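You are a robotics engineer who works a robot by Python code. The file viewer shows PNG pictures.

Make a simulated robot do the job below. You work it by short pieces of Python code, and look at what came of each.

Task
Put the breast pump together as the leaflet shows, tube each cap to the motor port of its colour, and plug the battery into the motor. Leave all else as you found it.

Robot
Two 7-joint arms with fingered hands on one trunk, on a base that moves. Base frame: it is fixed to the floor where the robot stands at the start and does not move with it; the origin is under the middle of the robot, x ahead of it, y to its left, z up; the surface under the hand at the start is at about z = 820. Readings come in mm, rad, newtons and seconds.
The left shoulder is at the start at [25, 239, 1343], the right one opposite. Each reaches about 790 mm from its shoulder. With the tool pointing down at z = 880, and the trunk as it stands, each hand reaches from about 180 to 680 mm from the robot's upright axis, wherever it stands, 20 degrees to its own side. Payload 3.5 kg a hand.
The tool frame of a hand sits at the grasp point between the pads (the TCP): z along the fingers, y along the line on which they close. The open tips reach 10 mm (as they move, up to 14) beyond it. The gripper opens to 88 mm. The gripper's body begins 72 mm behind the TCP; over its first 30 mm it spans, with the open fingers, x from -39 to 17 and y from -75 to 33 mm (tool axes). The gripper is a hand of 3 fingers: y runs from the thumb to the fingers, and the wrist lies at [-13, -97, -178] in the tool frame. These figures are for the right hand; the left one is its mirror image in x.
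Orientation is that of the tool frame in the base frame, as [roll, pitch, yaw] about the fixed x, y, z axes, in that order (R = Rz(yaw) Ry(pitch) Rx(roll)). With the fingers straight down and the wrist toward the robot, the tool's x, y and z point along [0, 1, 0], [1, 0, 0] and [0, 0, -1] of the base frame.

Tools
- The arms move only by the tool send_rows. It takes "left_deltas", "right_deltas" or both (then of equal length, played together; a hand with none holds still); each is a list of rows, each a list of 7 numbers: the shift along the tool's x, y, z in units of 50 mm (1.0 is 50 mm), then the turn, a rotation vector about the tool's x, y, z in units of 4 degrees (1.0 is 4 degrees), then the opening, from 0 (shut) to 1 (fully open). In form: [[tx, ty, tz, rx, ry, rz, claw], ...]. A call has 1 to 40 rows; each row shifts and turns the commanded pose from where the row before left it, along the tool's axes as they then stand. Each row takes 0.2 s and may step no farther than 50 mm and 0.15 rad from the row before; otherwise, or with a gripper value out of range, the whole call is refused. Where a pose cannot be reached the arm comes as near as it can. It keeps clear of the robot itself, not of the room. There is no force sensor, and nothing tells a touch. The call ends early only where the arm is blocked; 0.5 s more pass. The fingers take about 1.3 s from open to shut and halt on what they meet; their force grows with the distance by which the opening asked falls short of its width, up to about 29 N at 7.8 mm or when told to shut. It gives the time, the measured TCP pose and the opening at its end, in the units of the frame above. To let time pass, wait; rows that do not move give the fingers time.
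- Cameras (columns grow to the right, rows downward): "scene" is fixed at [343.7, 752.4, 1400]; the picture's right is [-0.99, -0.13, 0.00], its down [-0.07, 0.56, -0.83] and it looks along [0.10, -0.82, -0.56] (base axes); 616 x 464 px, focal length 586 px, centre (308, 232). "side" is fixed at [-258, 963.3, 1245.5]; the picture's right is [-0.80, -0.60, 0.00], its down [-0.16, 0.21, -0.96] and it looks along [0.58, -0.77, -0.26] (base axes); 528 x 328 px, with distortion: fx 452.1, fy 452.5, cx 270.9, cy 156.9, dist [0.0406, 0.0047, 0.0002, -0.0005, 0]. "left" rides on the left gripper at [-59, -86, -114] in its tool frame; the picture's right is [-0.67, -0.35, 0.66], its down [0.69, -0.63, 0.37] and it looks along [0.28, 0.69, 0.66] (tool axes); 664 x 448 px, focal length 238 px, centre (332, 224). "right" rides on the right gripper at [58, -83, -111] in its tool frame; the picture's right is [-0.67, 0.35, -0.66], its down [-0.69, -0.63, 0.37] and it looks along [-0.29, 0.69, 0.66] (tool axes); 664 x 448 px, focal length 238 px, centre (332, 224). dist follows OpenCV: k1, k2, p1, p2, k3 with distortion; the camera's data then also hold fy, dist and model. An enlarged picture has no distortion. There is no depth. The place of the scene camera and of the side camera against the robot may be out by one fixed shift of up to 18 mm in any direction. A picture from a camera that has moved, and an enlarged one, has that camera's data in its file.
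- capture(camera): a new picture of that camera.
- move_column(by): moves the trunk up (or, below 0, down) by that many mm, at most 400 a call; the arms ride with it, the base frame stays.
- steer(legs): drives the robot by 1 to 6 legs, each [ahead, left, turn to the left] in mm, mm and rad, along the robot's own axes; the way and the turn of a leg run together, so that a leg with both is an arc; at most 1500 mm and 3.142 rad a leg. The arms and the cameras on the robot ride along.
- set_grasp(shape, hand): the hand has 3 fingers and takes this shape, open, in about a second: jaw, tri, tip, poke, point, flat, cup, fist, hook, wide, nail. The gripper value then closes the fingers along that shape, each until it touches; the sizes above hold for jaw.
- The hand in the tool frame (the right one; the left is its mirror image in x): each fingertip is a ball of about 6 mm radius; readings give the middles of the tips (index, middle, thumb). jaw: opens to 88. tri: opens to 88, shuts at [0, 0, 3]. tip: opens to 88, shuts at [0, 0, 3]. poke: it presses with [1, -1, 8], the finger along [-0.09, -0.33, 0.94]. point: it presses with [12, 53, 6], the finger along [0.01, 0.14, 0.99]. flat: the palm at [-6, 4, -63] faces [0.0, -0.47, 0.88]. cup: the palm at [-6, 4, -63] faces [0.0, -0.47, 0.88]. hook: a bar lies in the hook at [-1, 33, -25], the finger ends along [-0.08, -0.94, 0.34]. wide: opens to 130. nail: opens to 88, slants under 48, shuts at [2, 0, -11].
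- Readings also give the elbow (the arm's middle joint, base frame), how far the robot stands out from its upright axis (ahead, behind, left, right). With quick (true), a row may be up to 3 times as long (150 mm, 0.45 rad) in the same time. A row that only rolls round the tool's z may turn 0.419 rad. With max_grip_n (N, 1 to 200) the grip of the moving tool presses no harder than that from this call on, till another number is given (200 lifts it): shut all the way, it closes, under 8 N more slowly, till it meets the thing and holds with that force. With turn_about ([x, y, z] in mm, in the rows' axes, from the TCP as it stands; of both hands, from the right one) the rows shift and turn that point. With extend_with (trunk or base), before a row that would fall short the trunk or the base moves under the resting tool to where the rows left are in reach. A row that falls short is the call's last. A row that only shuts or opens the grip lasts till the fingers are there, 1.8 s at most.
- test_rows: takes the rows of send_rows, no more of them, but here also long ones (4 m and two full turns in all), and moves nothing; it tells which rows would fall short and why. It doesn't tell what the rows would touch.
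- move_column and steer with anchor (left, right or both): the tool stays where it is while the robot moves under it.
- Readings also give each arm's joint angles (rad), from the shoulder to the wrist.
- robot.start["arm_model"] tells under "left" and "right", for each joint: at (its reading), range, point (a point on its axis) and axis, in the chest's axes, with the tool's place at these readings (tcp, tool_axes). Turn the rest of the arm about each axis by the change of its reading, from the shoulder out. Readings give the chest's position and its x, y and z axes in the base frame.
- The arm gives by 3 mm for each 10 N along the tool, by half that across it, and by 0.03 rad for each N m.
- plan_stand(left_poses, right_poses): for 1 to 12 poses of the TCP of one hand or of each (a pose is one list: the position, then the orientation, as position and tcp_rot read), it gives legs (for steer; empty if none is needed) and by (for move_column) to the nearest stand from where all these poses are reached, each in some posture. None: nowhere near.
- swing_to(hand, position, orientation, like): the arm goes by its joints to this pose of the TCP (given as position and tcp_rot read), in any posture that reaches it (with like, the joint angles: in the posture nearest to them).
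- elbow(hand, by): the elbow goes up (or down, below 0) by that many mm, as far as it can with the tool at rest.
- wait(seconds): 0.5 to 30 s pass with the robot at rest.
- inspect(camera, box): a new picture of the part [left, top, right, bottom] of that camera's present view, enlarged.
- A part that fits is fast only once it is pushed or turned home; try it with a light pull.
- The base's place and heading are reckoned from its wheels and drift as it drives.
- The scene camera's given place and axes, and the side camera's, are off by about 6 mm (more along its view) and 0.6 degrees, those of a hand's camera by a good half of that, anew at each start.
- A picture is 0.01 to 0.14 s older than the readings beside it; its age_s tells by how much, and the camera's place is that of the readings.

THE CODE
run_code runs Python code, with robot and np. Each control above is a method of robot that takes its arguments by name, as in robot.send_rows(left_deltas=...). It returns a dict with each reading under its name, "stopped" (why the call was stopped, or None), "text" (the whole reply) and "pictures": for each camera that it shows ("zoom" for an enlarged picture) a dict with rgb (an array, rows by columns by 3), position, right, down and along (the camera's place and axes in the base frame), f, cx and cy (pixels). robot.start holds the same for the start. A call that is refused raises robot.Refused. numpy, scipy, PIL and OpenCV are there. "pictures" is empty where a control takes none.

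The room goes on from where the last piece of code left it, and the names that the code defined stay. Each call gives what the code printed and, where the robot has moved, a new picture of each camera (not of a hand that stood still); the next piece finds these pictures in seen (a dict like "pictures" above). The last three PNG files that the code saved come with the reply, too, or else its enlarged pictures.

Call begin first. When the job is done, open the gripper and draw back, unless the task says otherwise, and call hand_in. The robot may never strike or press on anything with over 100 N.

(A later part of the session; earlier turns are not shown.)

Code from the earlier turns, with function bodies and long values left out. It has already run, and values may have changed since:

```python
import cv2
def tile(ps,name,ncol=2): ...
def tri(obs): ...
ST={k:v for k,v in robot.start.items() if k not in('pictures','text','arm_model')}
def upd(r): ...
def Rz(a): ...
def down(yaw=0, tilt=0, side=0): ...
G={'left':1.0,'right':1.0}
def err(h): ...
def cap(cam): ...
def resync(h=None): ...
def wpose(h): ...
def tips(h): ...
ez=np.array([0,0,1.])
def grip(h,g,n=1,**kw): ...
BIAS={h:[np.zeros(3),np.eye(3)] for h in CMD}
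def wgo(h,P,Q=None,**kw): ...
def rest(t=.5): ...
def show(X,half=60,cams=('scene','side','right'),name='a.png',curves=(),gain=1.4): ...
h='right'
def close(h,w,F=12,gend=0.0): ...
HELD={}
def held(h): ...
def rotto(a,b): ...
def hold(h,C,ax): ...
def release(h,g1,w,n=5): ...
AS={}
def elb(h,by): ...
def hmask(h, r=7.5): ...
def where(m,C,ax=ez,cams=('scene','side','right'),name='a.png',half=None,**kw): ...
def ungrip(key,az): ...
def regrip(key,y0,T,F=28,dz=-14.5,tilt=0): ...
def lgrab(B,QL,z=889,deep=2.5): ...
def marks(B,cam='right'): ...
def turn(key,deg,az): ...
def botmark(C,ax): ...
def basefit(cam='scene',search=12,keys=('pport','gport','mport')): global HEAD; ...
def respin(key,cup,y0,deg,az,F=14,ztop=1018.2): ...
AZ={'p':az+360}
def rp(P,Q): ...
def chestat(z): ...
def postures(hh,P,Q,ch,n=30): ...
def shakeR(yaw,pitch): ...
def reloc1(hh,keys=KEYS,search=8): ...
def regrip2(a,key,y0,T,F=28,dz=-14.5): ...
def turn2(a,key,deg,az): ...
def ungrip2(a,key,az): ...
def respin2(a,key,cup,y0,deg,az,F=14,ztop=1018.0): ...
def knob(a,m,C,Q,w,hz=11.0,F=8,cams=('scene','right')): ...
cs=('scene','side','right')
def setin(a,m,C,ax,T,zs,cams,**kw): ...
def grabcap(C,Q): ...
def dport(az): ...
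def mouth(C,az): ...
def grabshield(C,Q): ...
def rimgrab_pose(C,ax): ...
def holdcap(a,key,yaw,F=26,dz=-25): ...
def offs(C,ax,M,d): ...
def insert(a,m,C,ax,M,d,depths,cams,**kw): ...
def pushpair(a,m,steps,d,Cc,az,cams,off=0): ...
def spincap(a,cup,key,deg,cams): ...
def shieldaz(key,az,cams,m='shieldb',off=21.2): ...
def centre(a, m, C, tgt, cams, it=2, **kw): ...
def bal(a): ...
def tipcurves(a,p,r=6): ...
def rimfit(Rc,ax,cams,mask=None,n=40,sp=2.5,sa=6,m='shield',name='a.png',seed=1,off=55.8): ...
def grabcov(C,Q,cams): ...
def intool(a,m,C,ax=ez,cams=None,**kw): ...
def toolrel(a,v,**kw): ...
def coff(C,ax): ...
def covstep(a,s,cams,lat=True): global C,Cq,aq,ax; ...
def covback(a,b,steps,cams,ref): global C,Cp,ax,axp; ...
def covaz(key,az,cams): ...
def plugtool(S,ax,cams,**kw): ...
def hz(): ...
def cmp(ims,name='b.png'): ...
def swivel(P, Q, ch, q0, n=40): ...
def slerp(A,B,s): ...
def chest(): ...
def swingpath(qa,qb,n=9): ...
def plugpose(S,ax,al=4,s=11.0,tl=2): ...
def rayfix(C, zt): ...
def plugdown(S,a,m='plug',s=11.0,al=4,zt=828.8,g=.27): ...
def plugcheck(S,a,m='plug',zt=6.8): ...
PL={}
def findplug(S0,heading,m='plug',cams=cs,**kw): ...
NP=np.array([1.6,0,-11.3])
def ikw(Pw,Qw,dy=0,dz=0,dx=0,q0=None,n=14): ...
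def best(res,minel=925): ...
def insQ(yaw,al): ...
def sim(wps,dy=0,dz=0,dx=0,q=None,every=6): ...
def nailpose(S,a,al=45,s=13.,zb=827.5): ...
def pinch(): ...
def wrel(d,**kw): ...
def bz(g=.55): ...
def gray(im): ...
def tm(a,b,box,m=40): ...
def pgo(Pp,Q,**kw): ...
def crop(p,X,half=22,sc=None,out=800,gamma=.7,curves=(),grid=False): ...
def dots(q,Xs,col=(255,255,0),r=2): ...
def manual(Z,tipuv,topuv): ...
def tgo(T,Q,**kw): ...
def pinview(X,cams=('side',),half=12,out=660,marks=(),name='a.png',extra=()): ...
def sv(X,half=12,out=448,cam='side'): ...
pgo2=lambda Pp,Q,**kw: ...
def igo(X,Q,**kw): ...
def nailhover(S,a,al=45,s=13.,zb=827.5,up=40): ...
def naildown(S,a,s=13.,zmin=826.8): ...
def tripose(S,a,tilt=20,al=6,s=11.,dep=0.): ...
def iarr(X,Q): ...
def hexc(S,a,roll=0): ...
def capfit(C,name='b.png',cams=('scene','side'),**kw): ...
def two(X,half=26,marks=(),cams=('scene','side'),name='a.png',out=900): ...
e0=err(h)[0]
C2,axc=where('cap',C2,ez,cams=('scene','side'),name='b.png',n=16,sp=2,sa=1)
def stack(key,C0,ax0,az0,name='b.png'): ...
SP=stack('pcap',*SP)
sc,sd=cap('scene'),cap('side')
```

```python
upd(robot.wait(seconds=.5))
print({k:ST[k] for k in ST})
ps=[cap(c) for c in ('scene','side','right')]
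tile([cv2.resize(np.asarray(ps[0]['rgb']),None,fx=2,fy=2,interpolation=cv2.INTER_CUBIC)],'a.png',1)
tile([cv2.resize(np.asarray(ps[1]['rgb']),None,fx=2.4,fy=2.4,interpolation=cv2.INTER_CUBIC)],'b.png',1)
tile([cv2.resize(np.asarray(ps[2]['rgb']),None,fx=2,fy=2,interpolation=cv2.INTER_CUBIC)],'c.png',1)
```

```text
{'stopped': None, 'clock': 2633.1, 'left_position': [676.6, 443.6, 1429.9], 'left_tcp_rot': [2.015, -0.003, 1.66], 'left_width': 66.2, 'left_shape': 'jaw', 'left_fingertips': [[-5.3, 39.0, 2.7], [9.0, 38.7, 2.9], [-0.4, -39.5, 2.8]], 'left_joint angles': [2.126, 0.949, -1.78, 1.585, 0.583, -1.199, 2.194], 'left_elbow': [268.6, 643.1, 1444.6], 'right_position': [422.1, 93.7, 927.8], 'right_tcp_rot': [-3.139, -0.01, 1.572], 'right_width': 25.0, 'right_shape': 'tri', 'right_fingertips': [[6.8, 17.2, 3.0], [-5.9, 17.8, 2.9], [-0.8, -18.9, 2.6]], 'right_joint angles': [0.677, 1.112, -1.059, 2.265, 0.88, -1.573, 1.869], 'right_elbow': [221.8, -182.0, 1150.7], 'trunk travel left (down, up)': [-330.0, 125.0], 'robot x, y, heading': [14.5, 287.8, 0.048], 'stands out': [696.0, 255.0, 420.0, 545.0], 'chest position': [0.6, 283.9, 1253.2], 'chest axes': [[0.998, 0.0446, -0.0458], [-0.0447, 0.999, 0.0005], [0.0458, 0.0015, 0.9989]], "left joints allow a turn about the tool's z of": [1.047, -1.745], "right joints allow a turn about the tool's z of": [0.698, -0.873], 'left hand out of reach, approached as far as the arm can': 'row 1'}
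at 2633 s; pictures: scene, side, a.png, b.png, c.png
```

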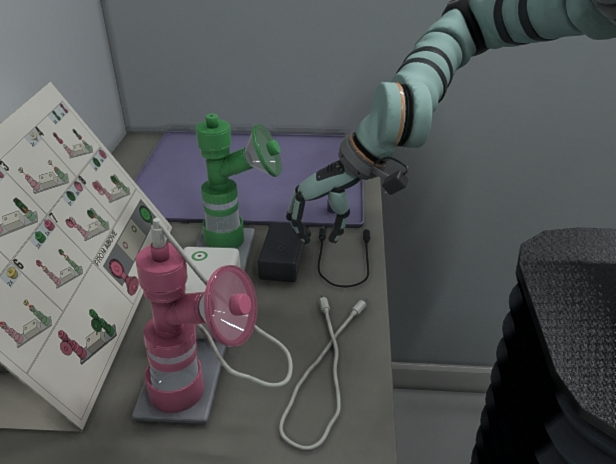

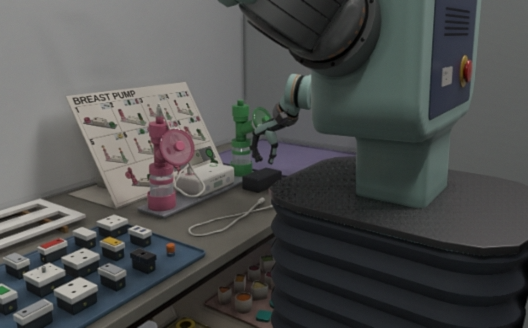

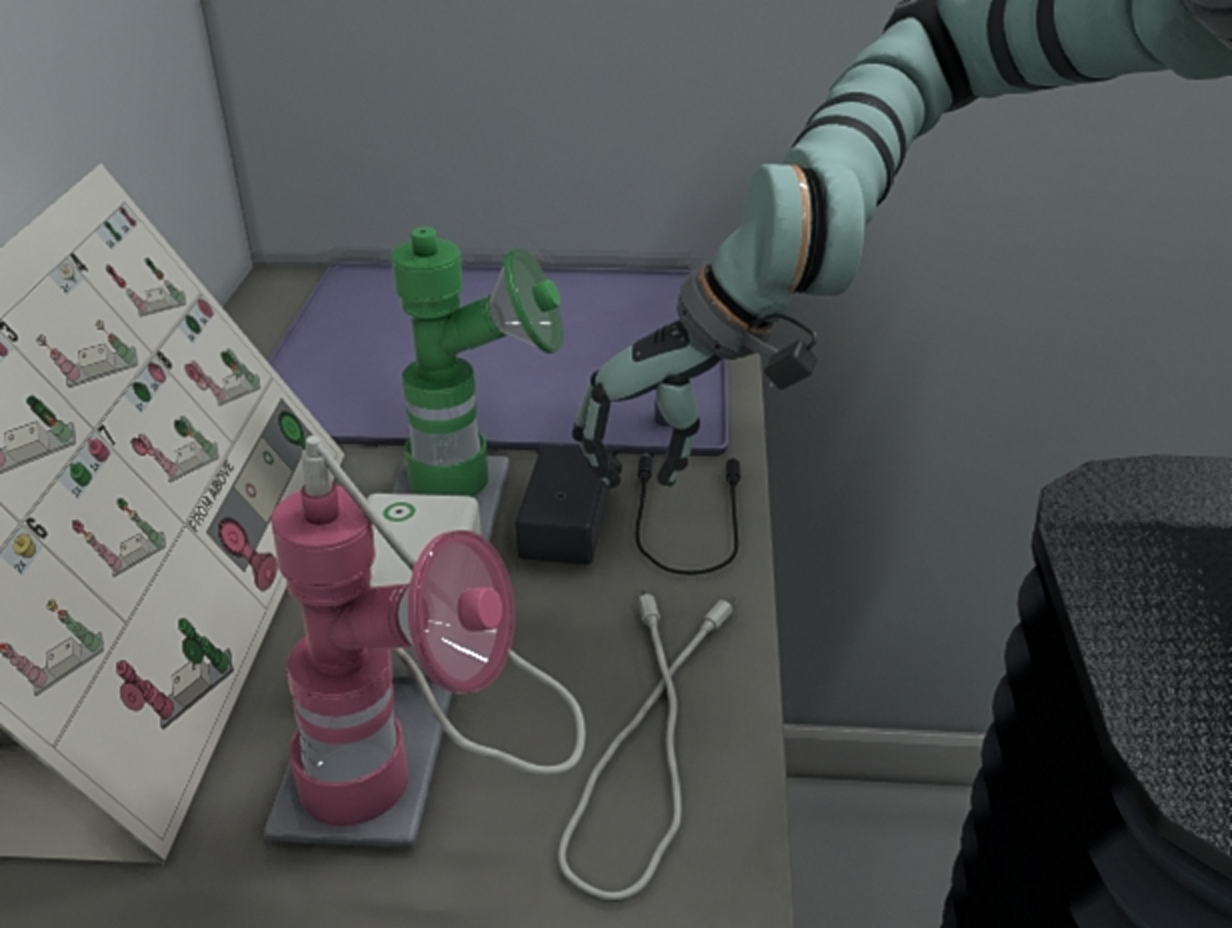

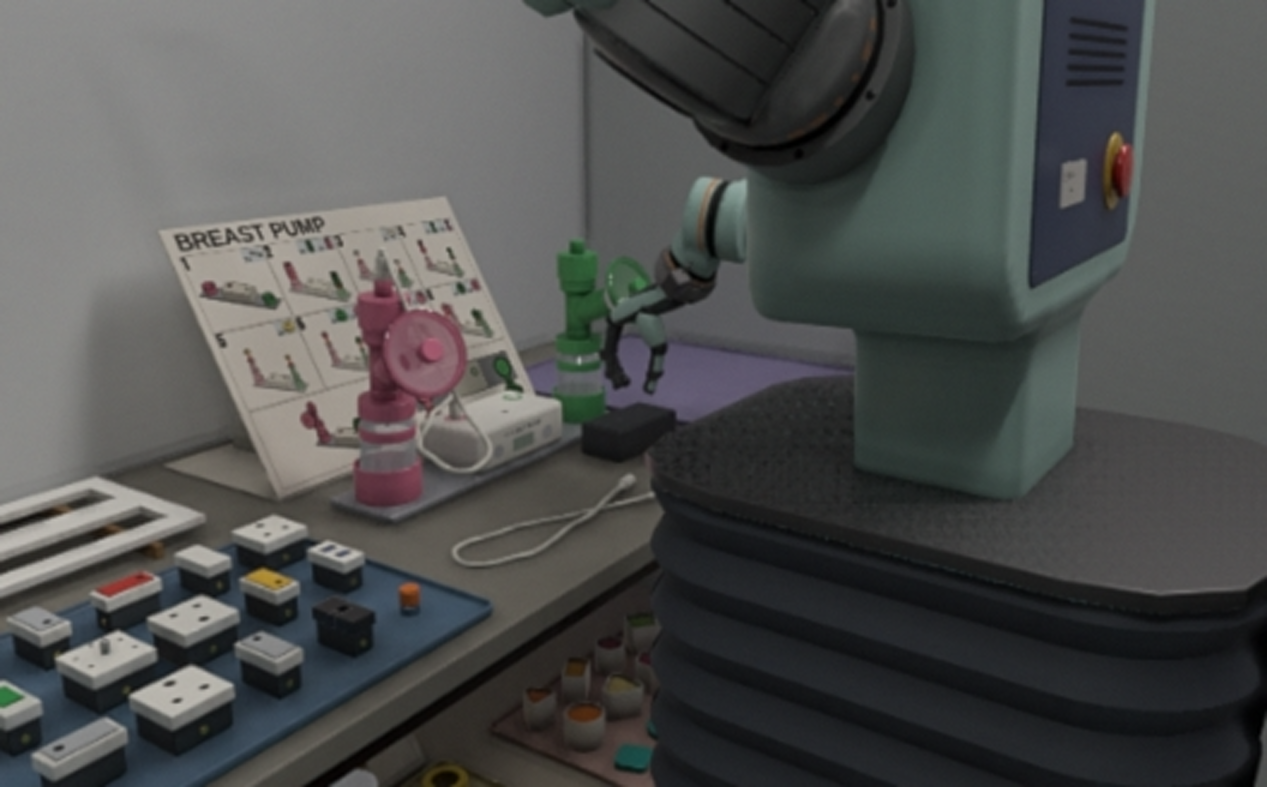

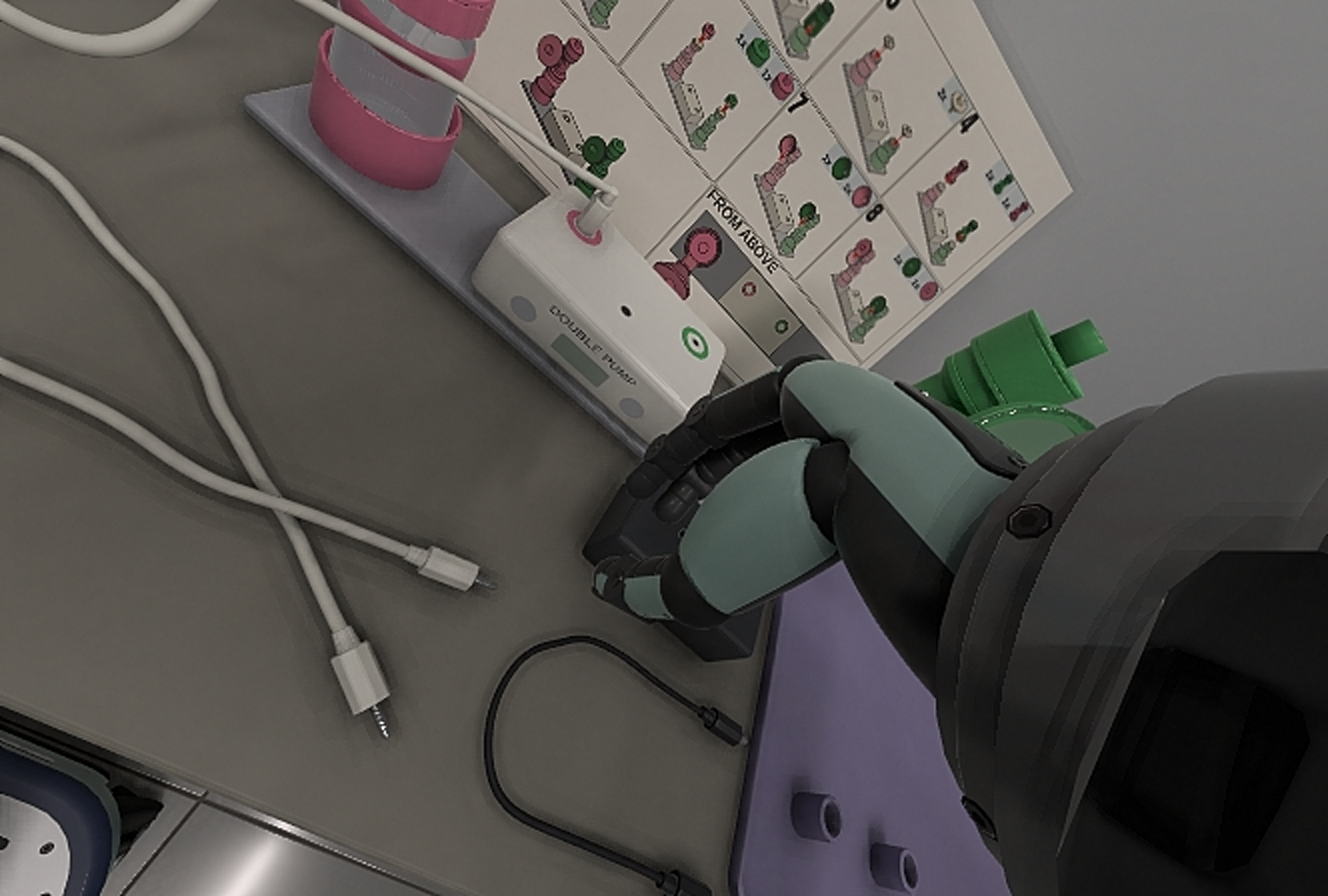

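```python
elb(h,-110)
resync()
S,a=PL['B']
S,a=findplug(S,16.4);print(S,a,np.degrees(np.arctan2(a[0],-a[1])))
PL['B']=(S,a)
Pg,Qg=plugpose(S,a)
sim([(Pg+[0,0,40],Qg),(Pg+[0,0,3],Qg)])
print(G,BIAS[h])
```

```text
elbow [151.8, -135.4, 1037.8] [0.269, 0.754, -0.529, 2.241, 0.857, -1.81, 1.477] (array([ 0.95,  2.75, -0.19]), array([0.07, 0.12, 0.14]))
plug score 141/237 C [413.81 111.27 825.45] ax [ 16.3  -73.23  -3.81]
[413.81 111.27 825.45] [ 0.28 -0.96 -0.07] 16.33794967720052
  P [410.0, 122.0, 868.0] q [0.25, 0.77, -0.72, 2.12, 0.61, -1.43, 1.17] el [143.0, -140.0, 1035.0] minmargin 0.30 minel 1035
  P [410.0, 122.0, 831.0] q [0.23, 0.74, -0.77, 2.02, 0.5, -1.3, 1.14] el [136.0, -133.0, 1028.0] minmargin 0.42 minel 1028
{'left': 0.76, 'right': 0.27} [array([-0.74,  4.17,  2.21]), array([[ 1., -0.,  0.],
       [ 0.,  1.,  0.],
       [-0., -0.,  1.]])]
at 2634 s; pictures: scene, side, a.png
```

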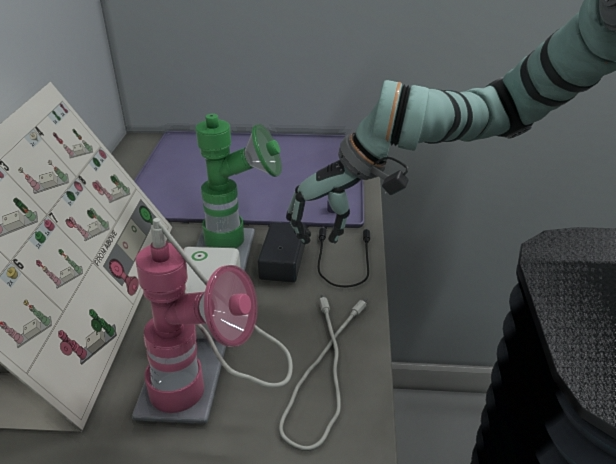

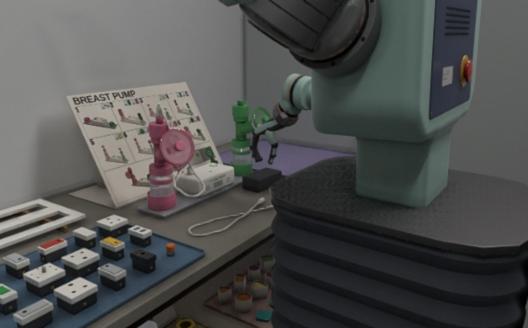

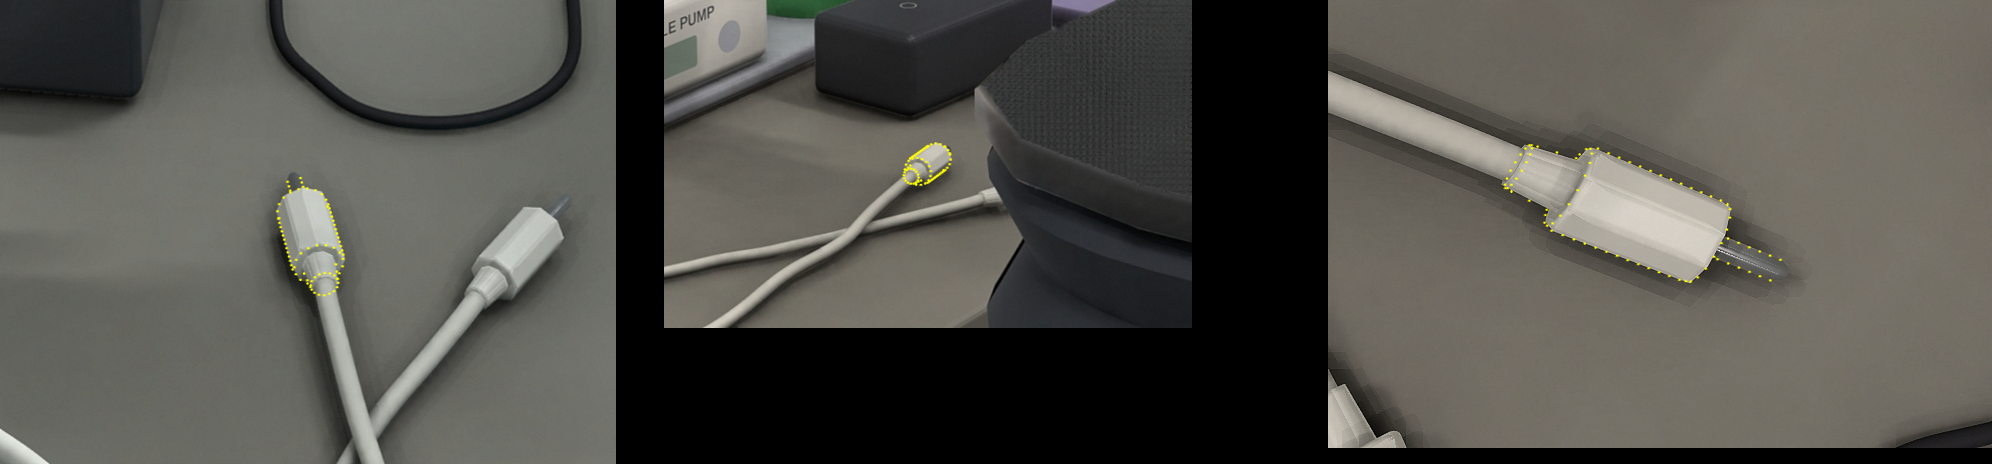

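```python
Pg,Qg=plugpose(S,a)
wgo(h,Pg+[0,0,45],Qg,step=12,astep=3,quiet=True)
Qg,C2=plugdown(S,a,zt=832)
print(tips(h))
```

```text
right arrived [410.81 122.49 844.4 ] off [ 0.53  0.6  -0.6 ] [-0.07 -0.    0.24] elb [135.5, -138.4, 1029.6]
plug score 36/54 C [412.09 111.99 828.21] ax [ 16.3  -73.23  -3.81]
 hover: cam [-9.26 -2.35 16.82] fixed [-10.24  -1.01  19.7 ] use [-10.02  -1.44  18.26] want [-9.79 -0.3  20.28]
plug score 38/58 C [411.53 112.28 828.66] ax [ 16.3  -73.23  -3.81]
 down: cam [-7.94 -0.52  4.7 ] at z 4 [-7.55 -1.02  4.  ] fixed [-9.33  1.26  8.08] want [-10.7    0.15   7.32] lag [-0.01 -1.36  1.1 ]
[[424.19 131.57 829.94]
 [428.38 119.6  830.96]
 [391.79 113.94 829.59]]
at 2640 s; pictures: scene, right, side, b.png, c.png
```

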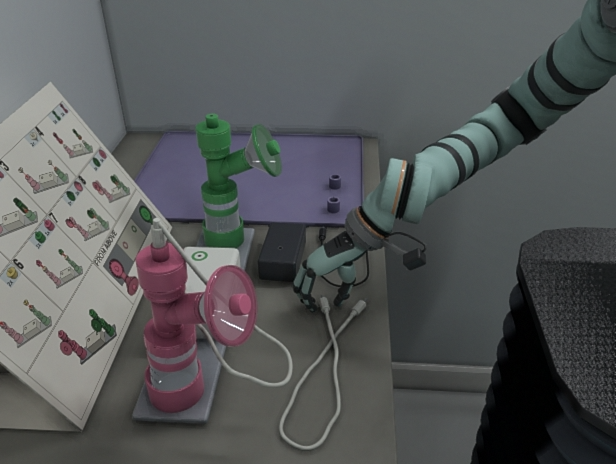

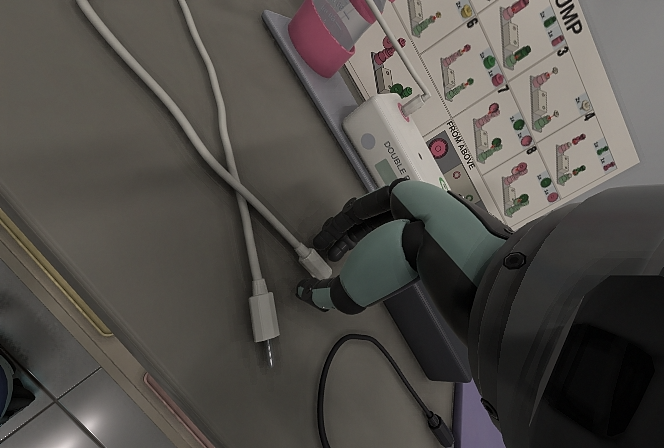

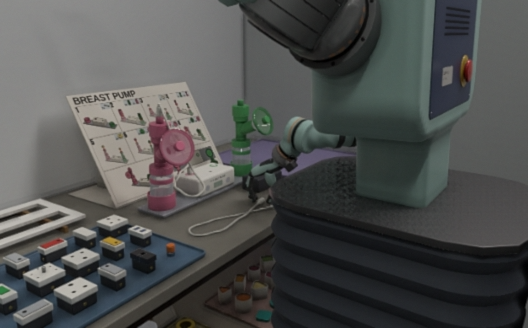

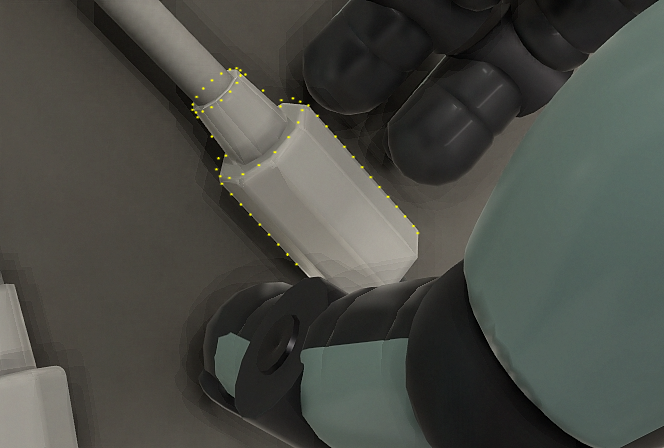

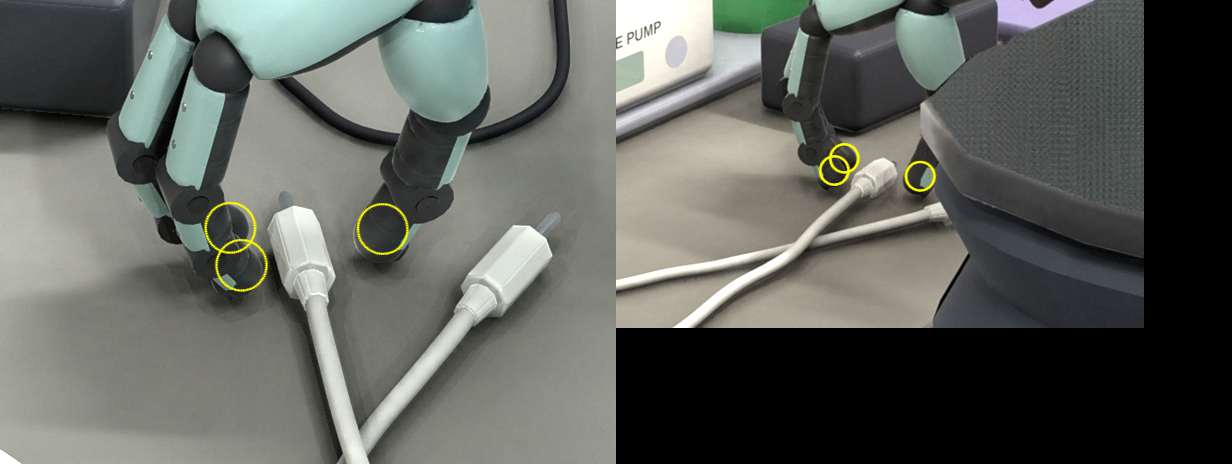

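```python
wrel([0,0,-1.2],step=2)
close(h,11,F=6);rest()
print(tips(h))
hold(h,S,a)
wrel([0,0,2.0],step=2)
p,R=wpose(h)
Sn=np.array([449.,110.,0]);Q2=Rz(-14)@R
P2=Sn-Q2@HELD[h][0];P2[2]=p[2]
wgo(h,P2,Q2,step=5,astep=2,quiet=True);rest()
print(ST['right_width'],held(h))
show(held(h)[0],50)
```

```text
right closed 13.1 [[6.6, 11.8, 2.9], [-6.9, 11.1, 3.0], [-0.6, -9.9, 1.9]]
[[418.39 131.72 828.77]
 [421.55 118.61 829.59]
 [399.6  118.67 829.5 ]]
11.7 (array([448.37, 109.19, 827.4 ]), array([ 0.04, -1.  , -0.07]))
at 2648 s; pictures: scene, right, side, a.png
```

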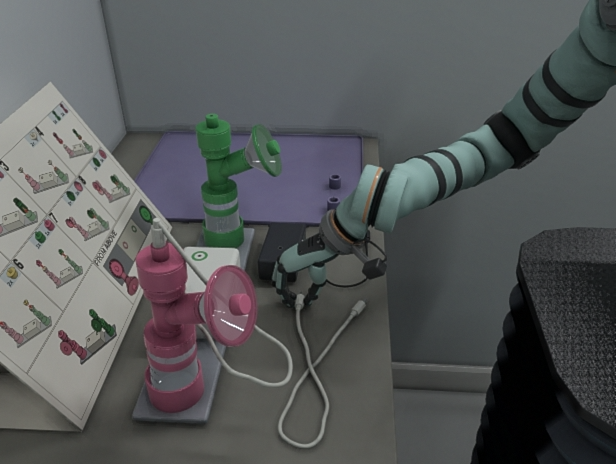

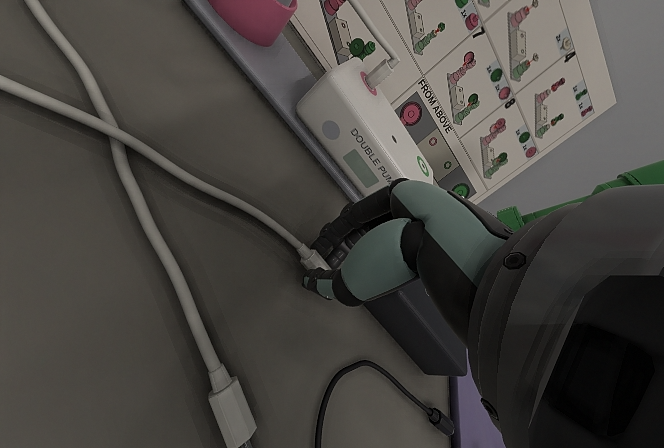

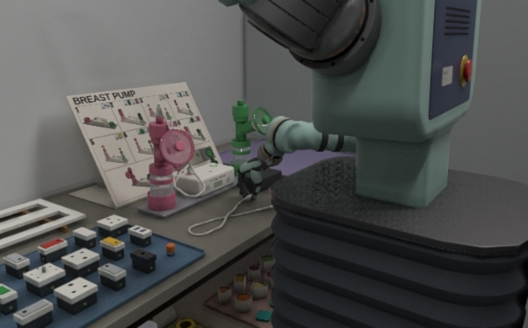

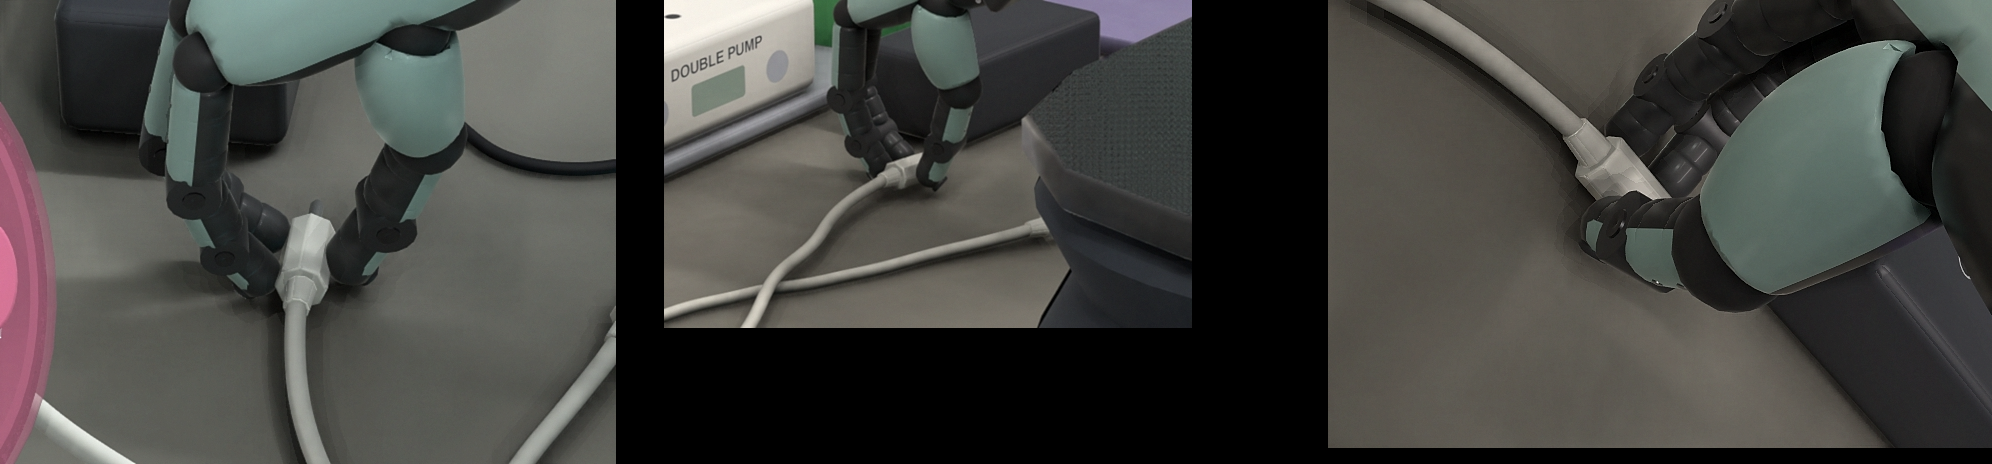

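```python
C,ax=where('plug',*held(h),cams=cs,mask=hmask(h),half=24,n=24,sp=2,sa=5,ranges=(4,3,2,1.3,1,.6),name='b.png');p,R=wpose(h);print(R.T@(C-p),R.T@ax)
wrel([0,0,-2.0],step=2)
release(h,.27,11.7);rest()
wrel([0,0,40],step=6)
S,a=findplug([448.4,109.5,825.5],0);print(S,a,np.degrees(np.arctan2(a[0],-a[1])))
```

```text
plug score 76/148 C [447.19 110.75 827.98] ax [  0.91 -86.8   -3.06]
[-9.86  0.35  6.39] [-0.99 -0.04  0.12]
right open 23.1
plug score 126/240 C [449.33 108.92 825.47] ax [ 15.46 -74.51  -1.02]
[449.33 108.92 825.47] [ 0.27 -0.96 -0.02] 15.45954233687797
at 2654 s; pictures: scene, right, side, b.png, a.png
```

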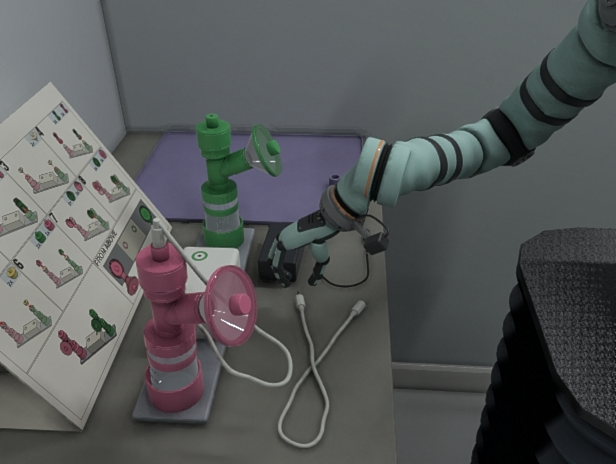

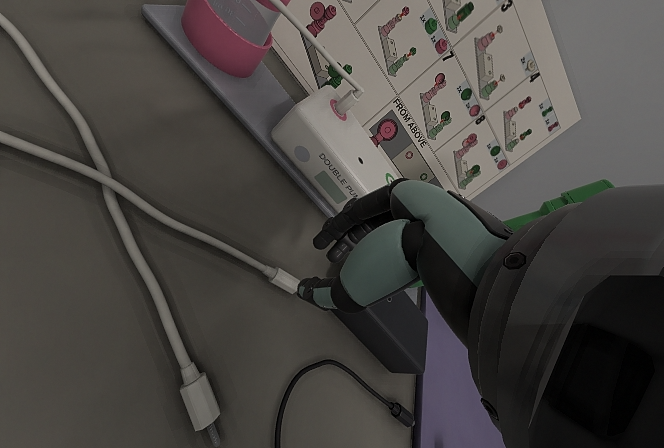

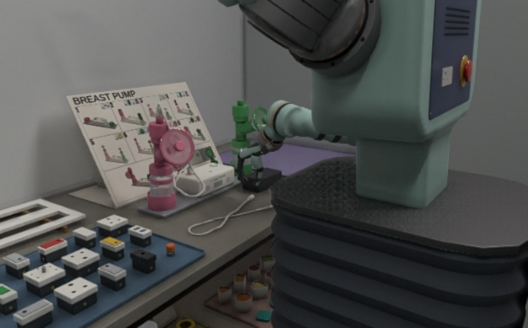

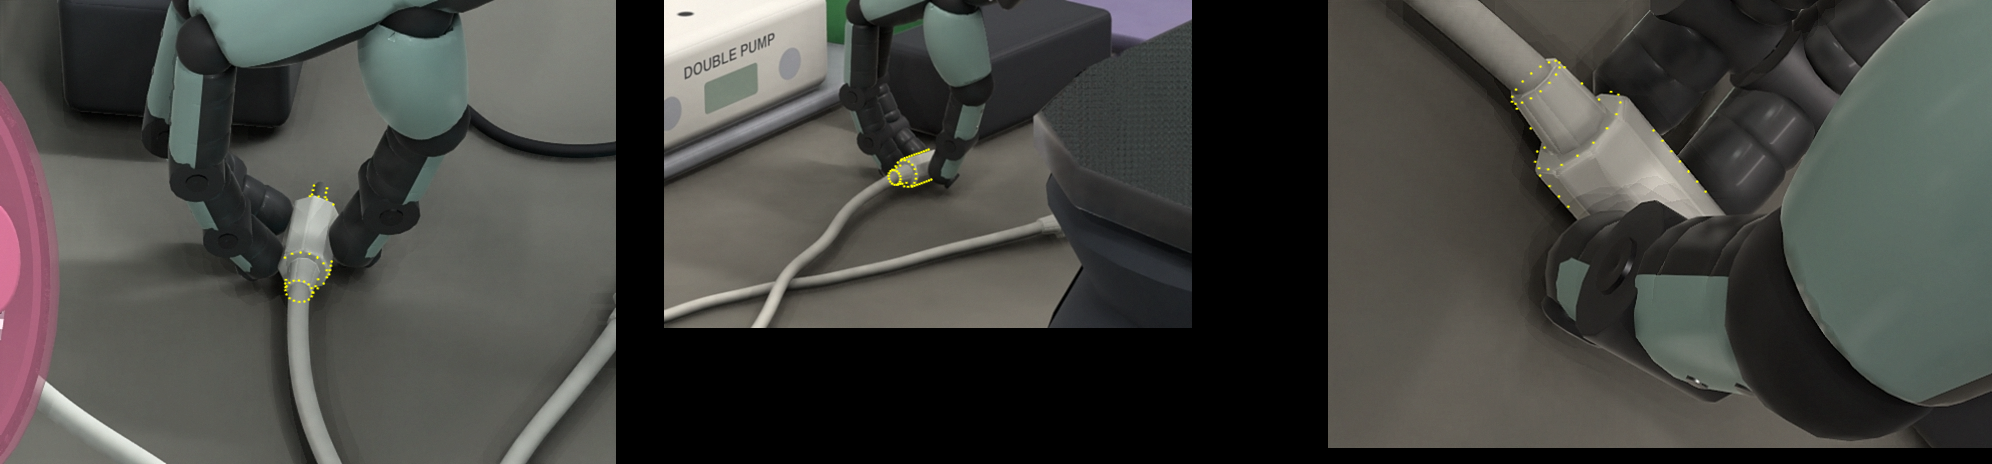

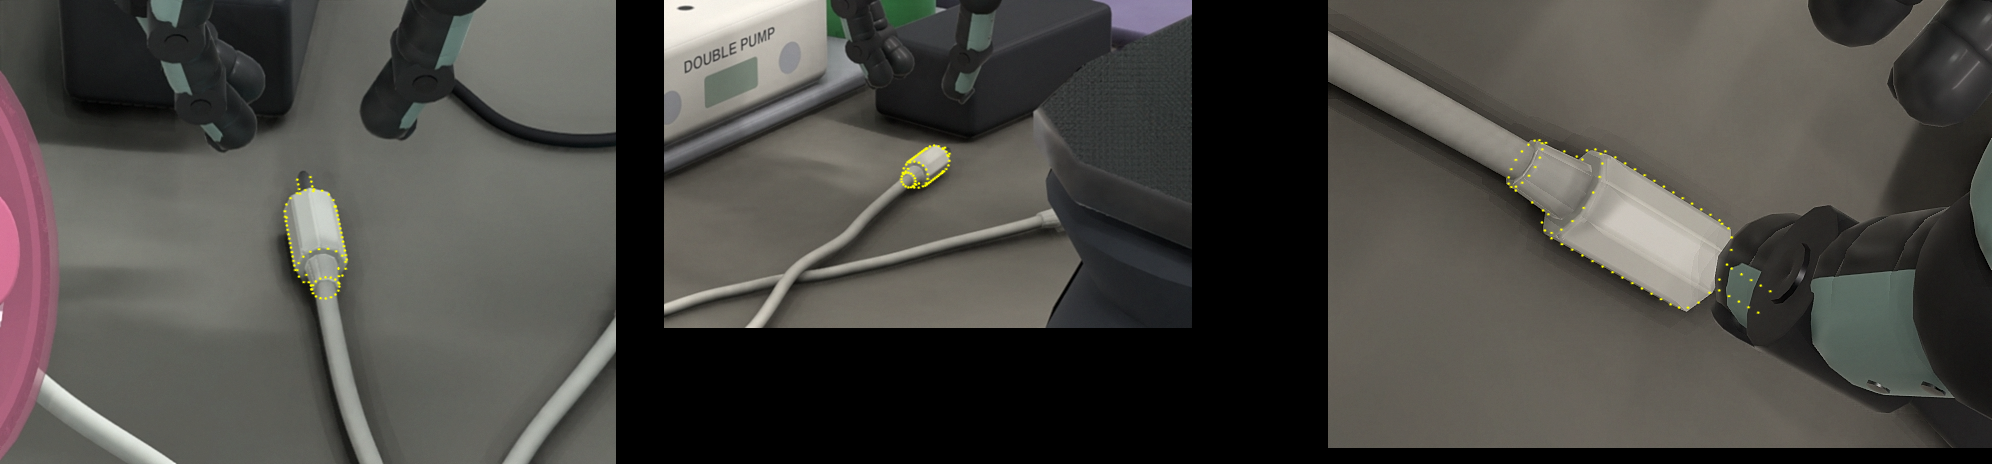

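```python
PL['B']=(S,a)
p,R=wpose(h);wgo(h,[440,130,915],down(10,0,-10),step=10,astep=3,quiet=True)
upd(robot.set_grasp(shape='nail',hand=h));G[h]=1.0
grip(h,.22,1)
a2=np.array([np.sin(np.radians(12)),-np.cos(np.radians(12)),0]);S2=S-13*np.r_[a[:2],0]+13*a2
Pg,Qg=nailpose(S2,a2)
print('cam',Pg+Qg@[58,-83,-111],'wrist',Pg+Qg@[-13,-97,-178])
def W(Pp,Q): return (np.array(Pp,float)-Q@NP,Q)
wps=[(Pg+[0,0,40],Qg),(Pg,Qg),W([446,122,870],Qg),W([470,125,915],down(12,0,-35)),W([510,125,940],down(-21,0,0)),W([570,105,945],insQ(15,45)),W([597.6,98.1,925],insQ(15,45)),W([597.6,98.1,894],insQ(15,45))]
sim(wps)
for P,Q in wps: print('cam',(P+Q@[58,-83,-111]).round(),'wrist',(P+Q@[-13,-97,-178]).round(),'body',(P+Q@[-39,-20,-72]).round())
```

```text
right width 19.6 [[2.2, 15.8, -10.6], [-8.3, -3.3, -38.6], [2.1, -16.6, -11.2]]
cam [341.73 212.15 858.12] wrist [328.62 206.48 955.7 ]
  P [448.0, 113.0, 861.0] q [0.45, 0.46, -0.97, 1.81, 0.33, -2.09, 1.28] el [196.0, -48.0, 1005.0] minmargin 0.42 minel 1005
  P [448.0, 113.0, 821.0] q [0.46, 0.46, -1.05, 1.68, 0.27, -1.98, 1.33] el [197.0, -44.0, 1004.0] minmargin 0.74 minel 1004
  P [448.0, 113.0, 863.0] q [0.45, 0.46, -0.96, 1.82, 0.33, -2.1, 1.28] el [196.0, -47.0, 1005.0] minmargin 0.70 minel 1005
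  P [472.0, 117.0, 907.0] q [0.48, 0.49, -0.8, 1.92, 0.52, -2.08, 1.21] el [210.0, -55.0, 1016.0] minmargin 0.59 minel 1008
  P [509.0, 124.0, 929.0] q [0.44, 0.3, -0.38, 1.85, 0.63, -2.07, 1.58] el [201.0, -11.0, 997.0] minmargin 0.60 minel 997
  P [577.0, 107.0, 936.0] q [0.37, 0.11, -0.31, 1.68, -0.1, -1.66, 2.5] el [175.0, 39.0, 977.0] minmargin 0.50 minel 977
  P [604.0, 100.0, 916.0] q [0.43, 0.14, -0.31, 1.52, -0.11, -1.56, 2.53] el [195.0, 33.0, 987.0] minmargin 0.47 minel 980
  P [604.0, 100.0, 885.0] q [0.42, 0.15, -0.34, 1.44, -0.15, -1.47, 2.58] el [193.0, 30.0, 986.0] minmargin 0.42 minel 986
cam [342. 212. 898.] wrist [329. 206. 996.] body [423. 131. 939.]
cam [342. 212. 858.] wrist [329. 206. 956.] body [423. 131. 899.]
cam [342. 213. 901.] wrist [329. 207. 998.] body [423. 132. 942.]
cam [367. 209. 964.] wrist [ 358.  187. 1060.] body [450. 122. 988.]
cam [ 453.  207. 1040.] wrist [ 414.  146. 1107.] body [ 477.   94. 1001.]
cam [ 519.  177. 1055.] wrist [ 421.  166. 1053.] body [496. 106. 959.]
cam [ 547.  170. 1035.] wrist [ 449.  159. 1033.] body [523.  99. 939.]
cam [ 547.  170. 1004.] wrist [ 449.  159. 1002.] body [523.  99. 908.]
at 2658 s; pictures: scene, right, side
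```

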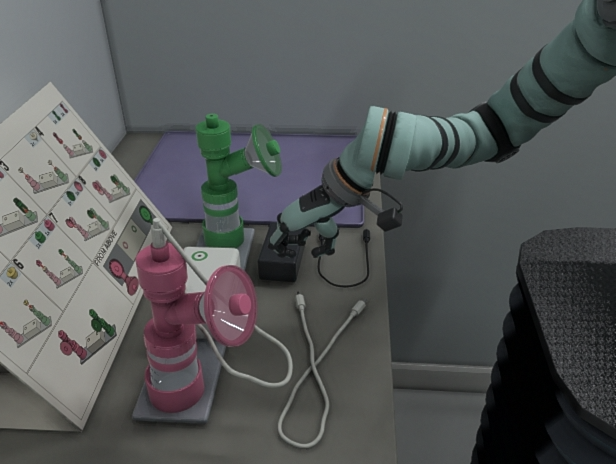

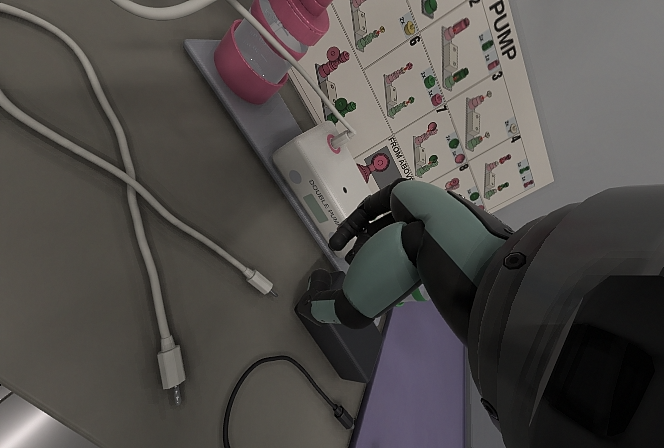

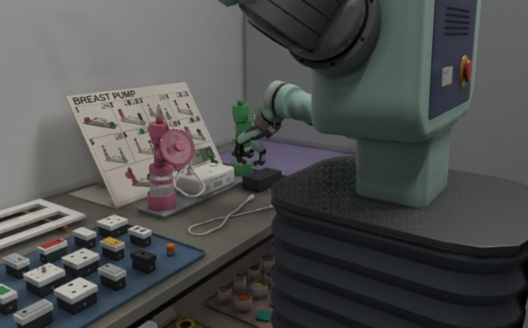

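```python
Pg,Qg=nailhover(S2,a2)
d=naildown(S2,a2)
Z=show(pinch(),28,gain=1.8)
```

```text
right at [448.3 111.5 861.4] err [-0.8   0.22  2.07] [-0.29 -0.16  0.06] w 19.4 elb [195.5, -48.2, 1004.6]
right arrived [447.7  112.96 834.4 ] off [-0.06  0.44 -0.24] [-0.01 -0.11 -0.01] elb [191.2, -46.3, 1003.5]
[0.442, 0.456, -1.011, 1.74, 0.278, -2.025, 1.304]
[444.59 121.1  831.89] [445.86 121.44 825.47]
[446.68 119.7  830.29] [830.05 830.53] [ 2.1 -1.4  0. ]
[445.09 121.   828.99] [828.75 829.23] [ 0.5 -0.1  0.3]
[445.7  121.51 827.99] [827.75 828.23] [1.1 0.4 0.9]
[444.61 121.22 827.76] [826.77 828.74] [ 0.  -0.1  1.7]
at 2669 s; pictures: scene, right, side, a.png
```

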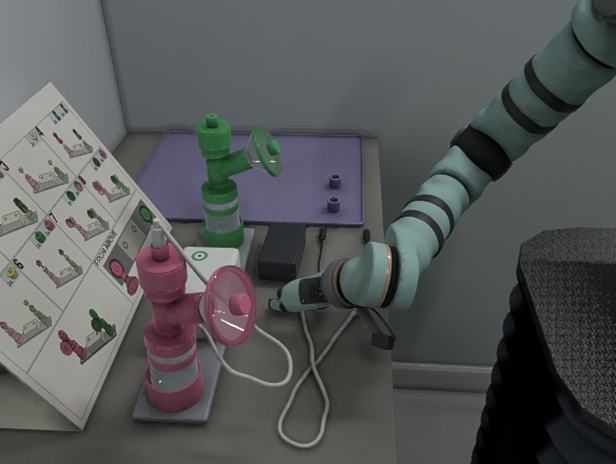

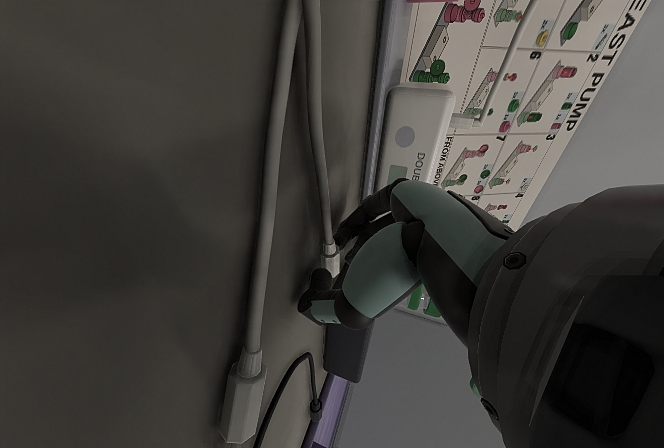

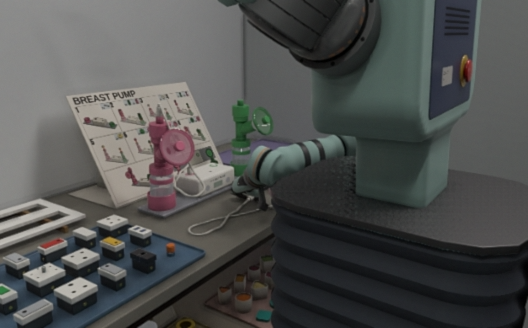

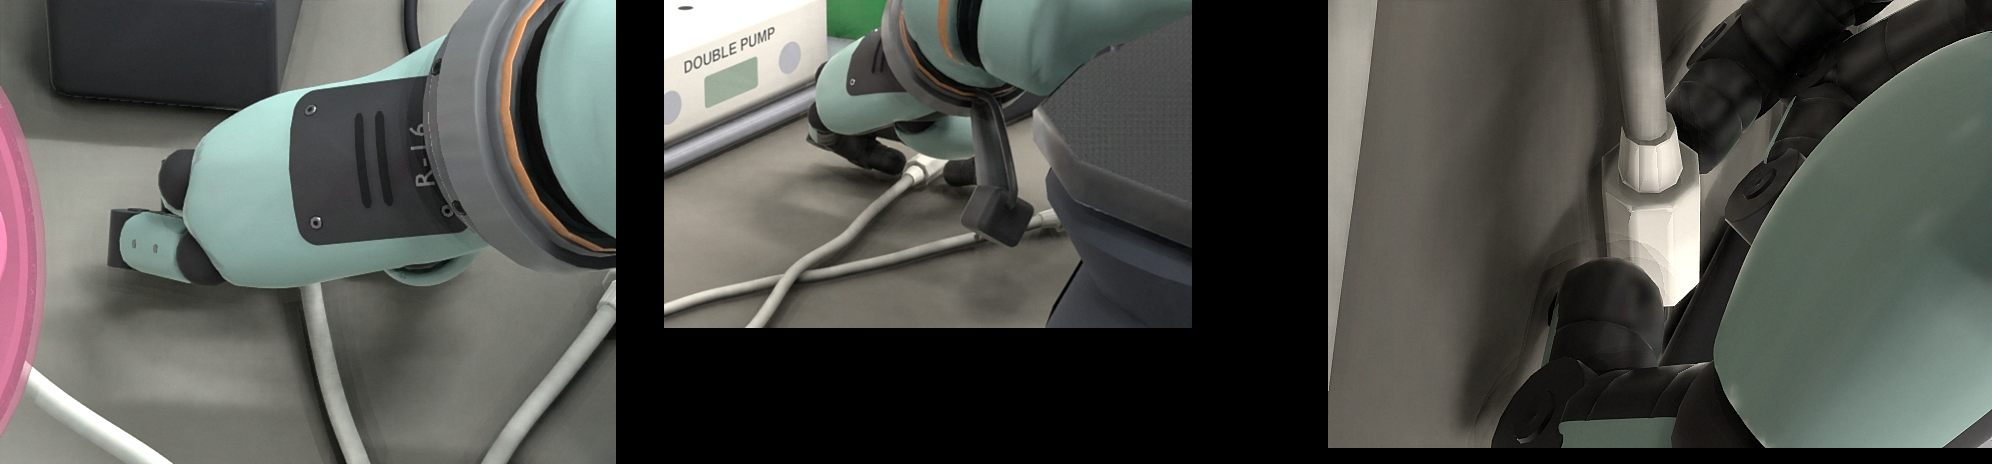

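```python
grip(h,0,1,max_grip_n=5);rest()
i0=bz()
wrel([0,0,9],step=4);print(ST['right_width'],pinch())
i1=bz()
grip(h,0,2,max_grip_n=12)
for k in range(4):
    wrel([0,0,2],step=2);wrel([0,0,-2],step=2);rest(1.5);print(ST['right_width'],ST['right_fingertips'])
i2=bz()
tile([i0,i1,i2],'a.png',3)
```

```text
right width 10.4 [[3.2, 9.2, -11.2], [-6.6, -2.9, -42.1], [2.6, -13.0, -11.1]]
9.0 [442.04 120.67 836.01]
right width 7.7 [[3.0, 8.0, -9.9], [-6.5, -2.3, -47.7], [2.6, -13.0, -11.1]]
7.6 [[3.0, 8.0, -9.9], [-7.0, -2.1, -48.1], [2.6, -13.0, -11.1]]
7.4 [[3.0, 8.0, -9.9], [-7.0, -2.1, -48.1], [3.1, -13.2, -10.8]]
7.4 [[3.0, 8.0, -9.9], [-7.0, -2.1, -48.1], [3.1, -13.2, -10.8]]
7.4 [[3.0, 8.0, -9.9], [-7.0, -2.1, -48.1], [3.1, -13.2, -10.8]]
at 2687 s; pictures: scene, right, side, a.png
```

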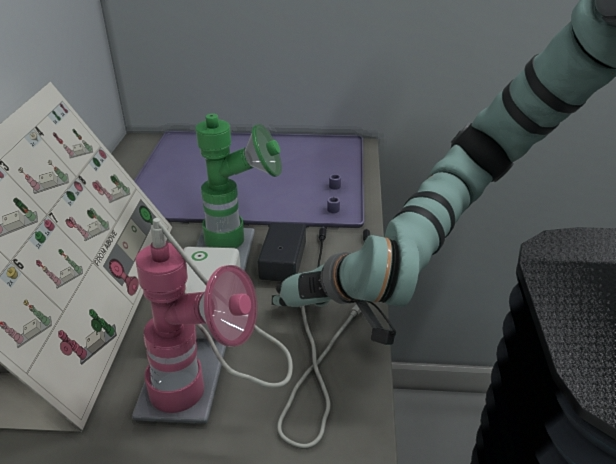

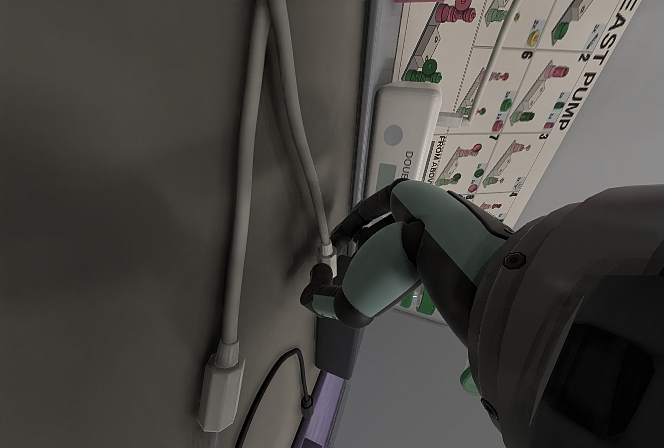

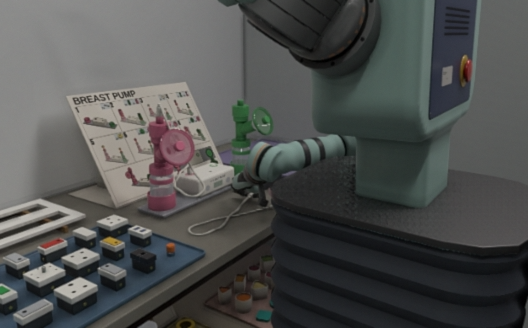

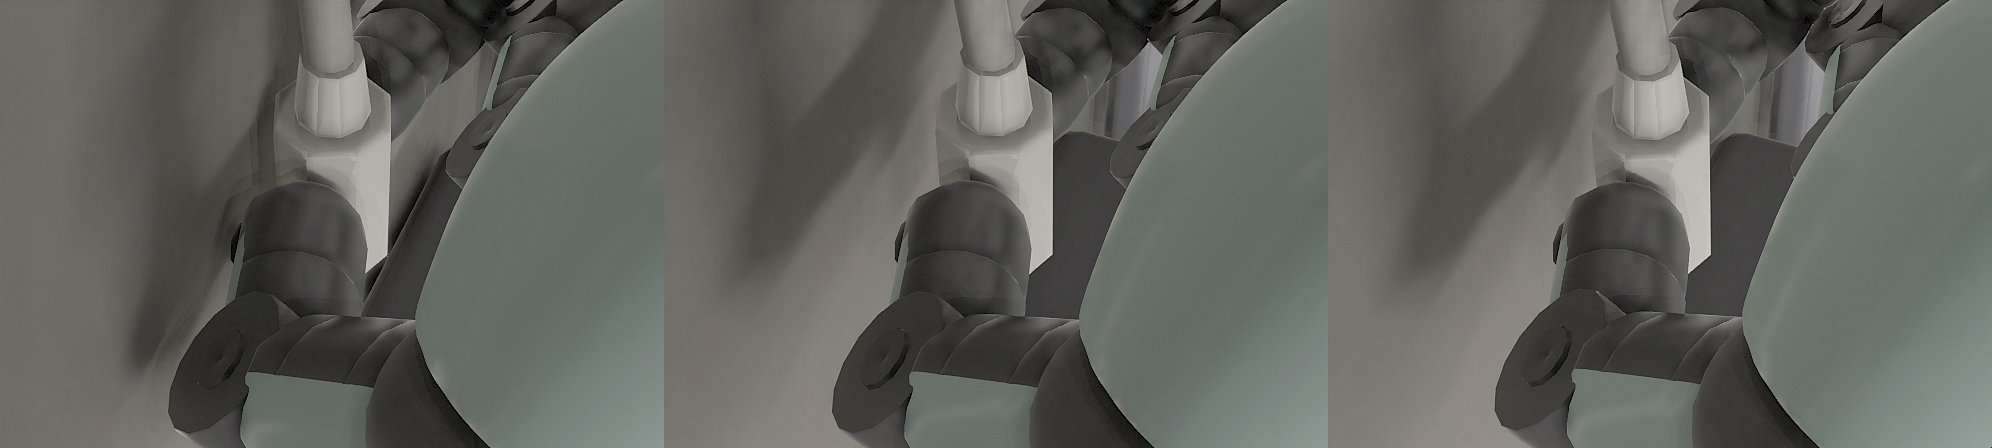

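```python
grip(h,0,2,max_grip_n=6);rest()
ref=bz();BX=(268,55,385,170)
ims=[ref]
for dz in (12,14,16):
    wrel([0,4,dz],step=5);rest(1);im=bz();ims.append(im);print(pinch(),ST['right_width'],tm(ref,im,BX))
tile(ims[1:],'a.png',3)
```

```text
right width 7.7 [[3.0, 9.3, -9.8], [-6.6, -3.0, -46.7], [3.1, -13.2, -10.8]]
[442.11 125.   846.41] 7.8 [-4.34  1.54  0.95]
[443.76 128.03 861.15] 7.9 [-10.01   3.76   0.88]
[443.08 132.54 877.06] 8.2 [-15.29   2.7    0.87]
at 2696 s; pictures: scene, right, side, a.png
```

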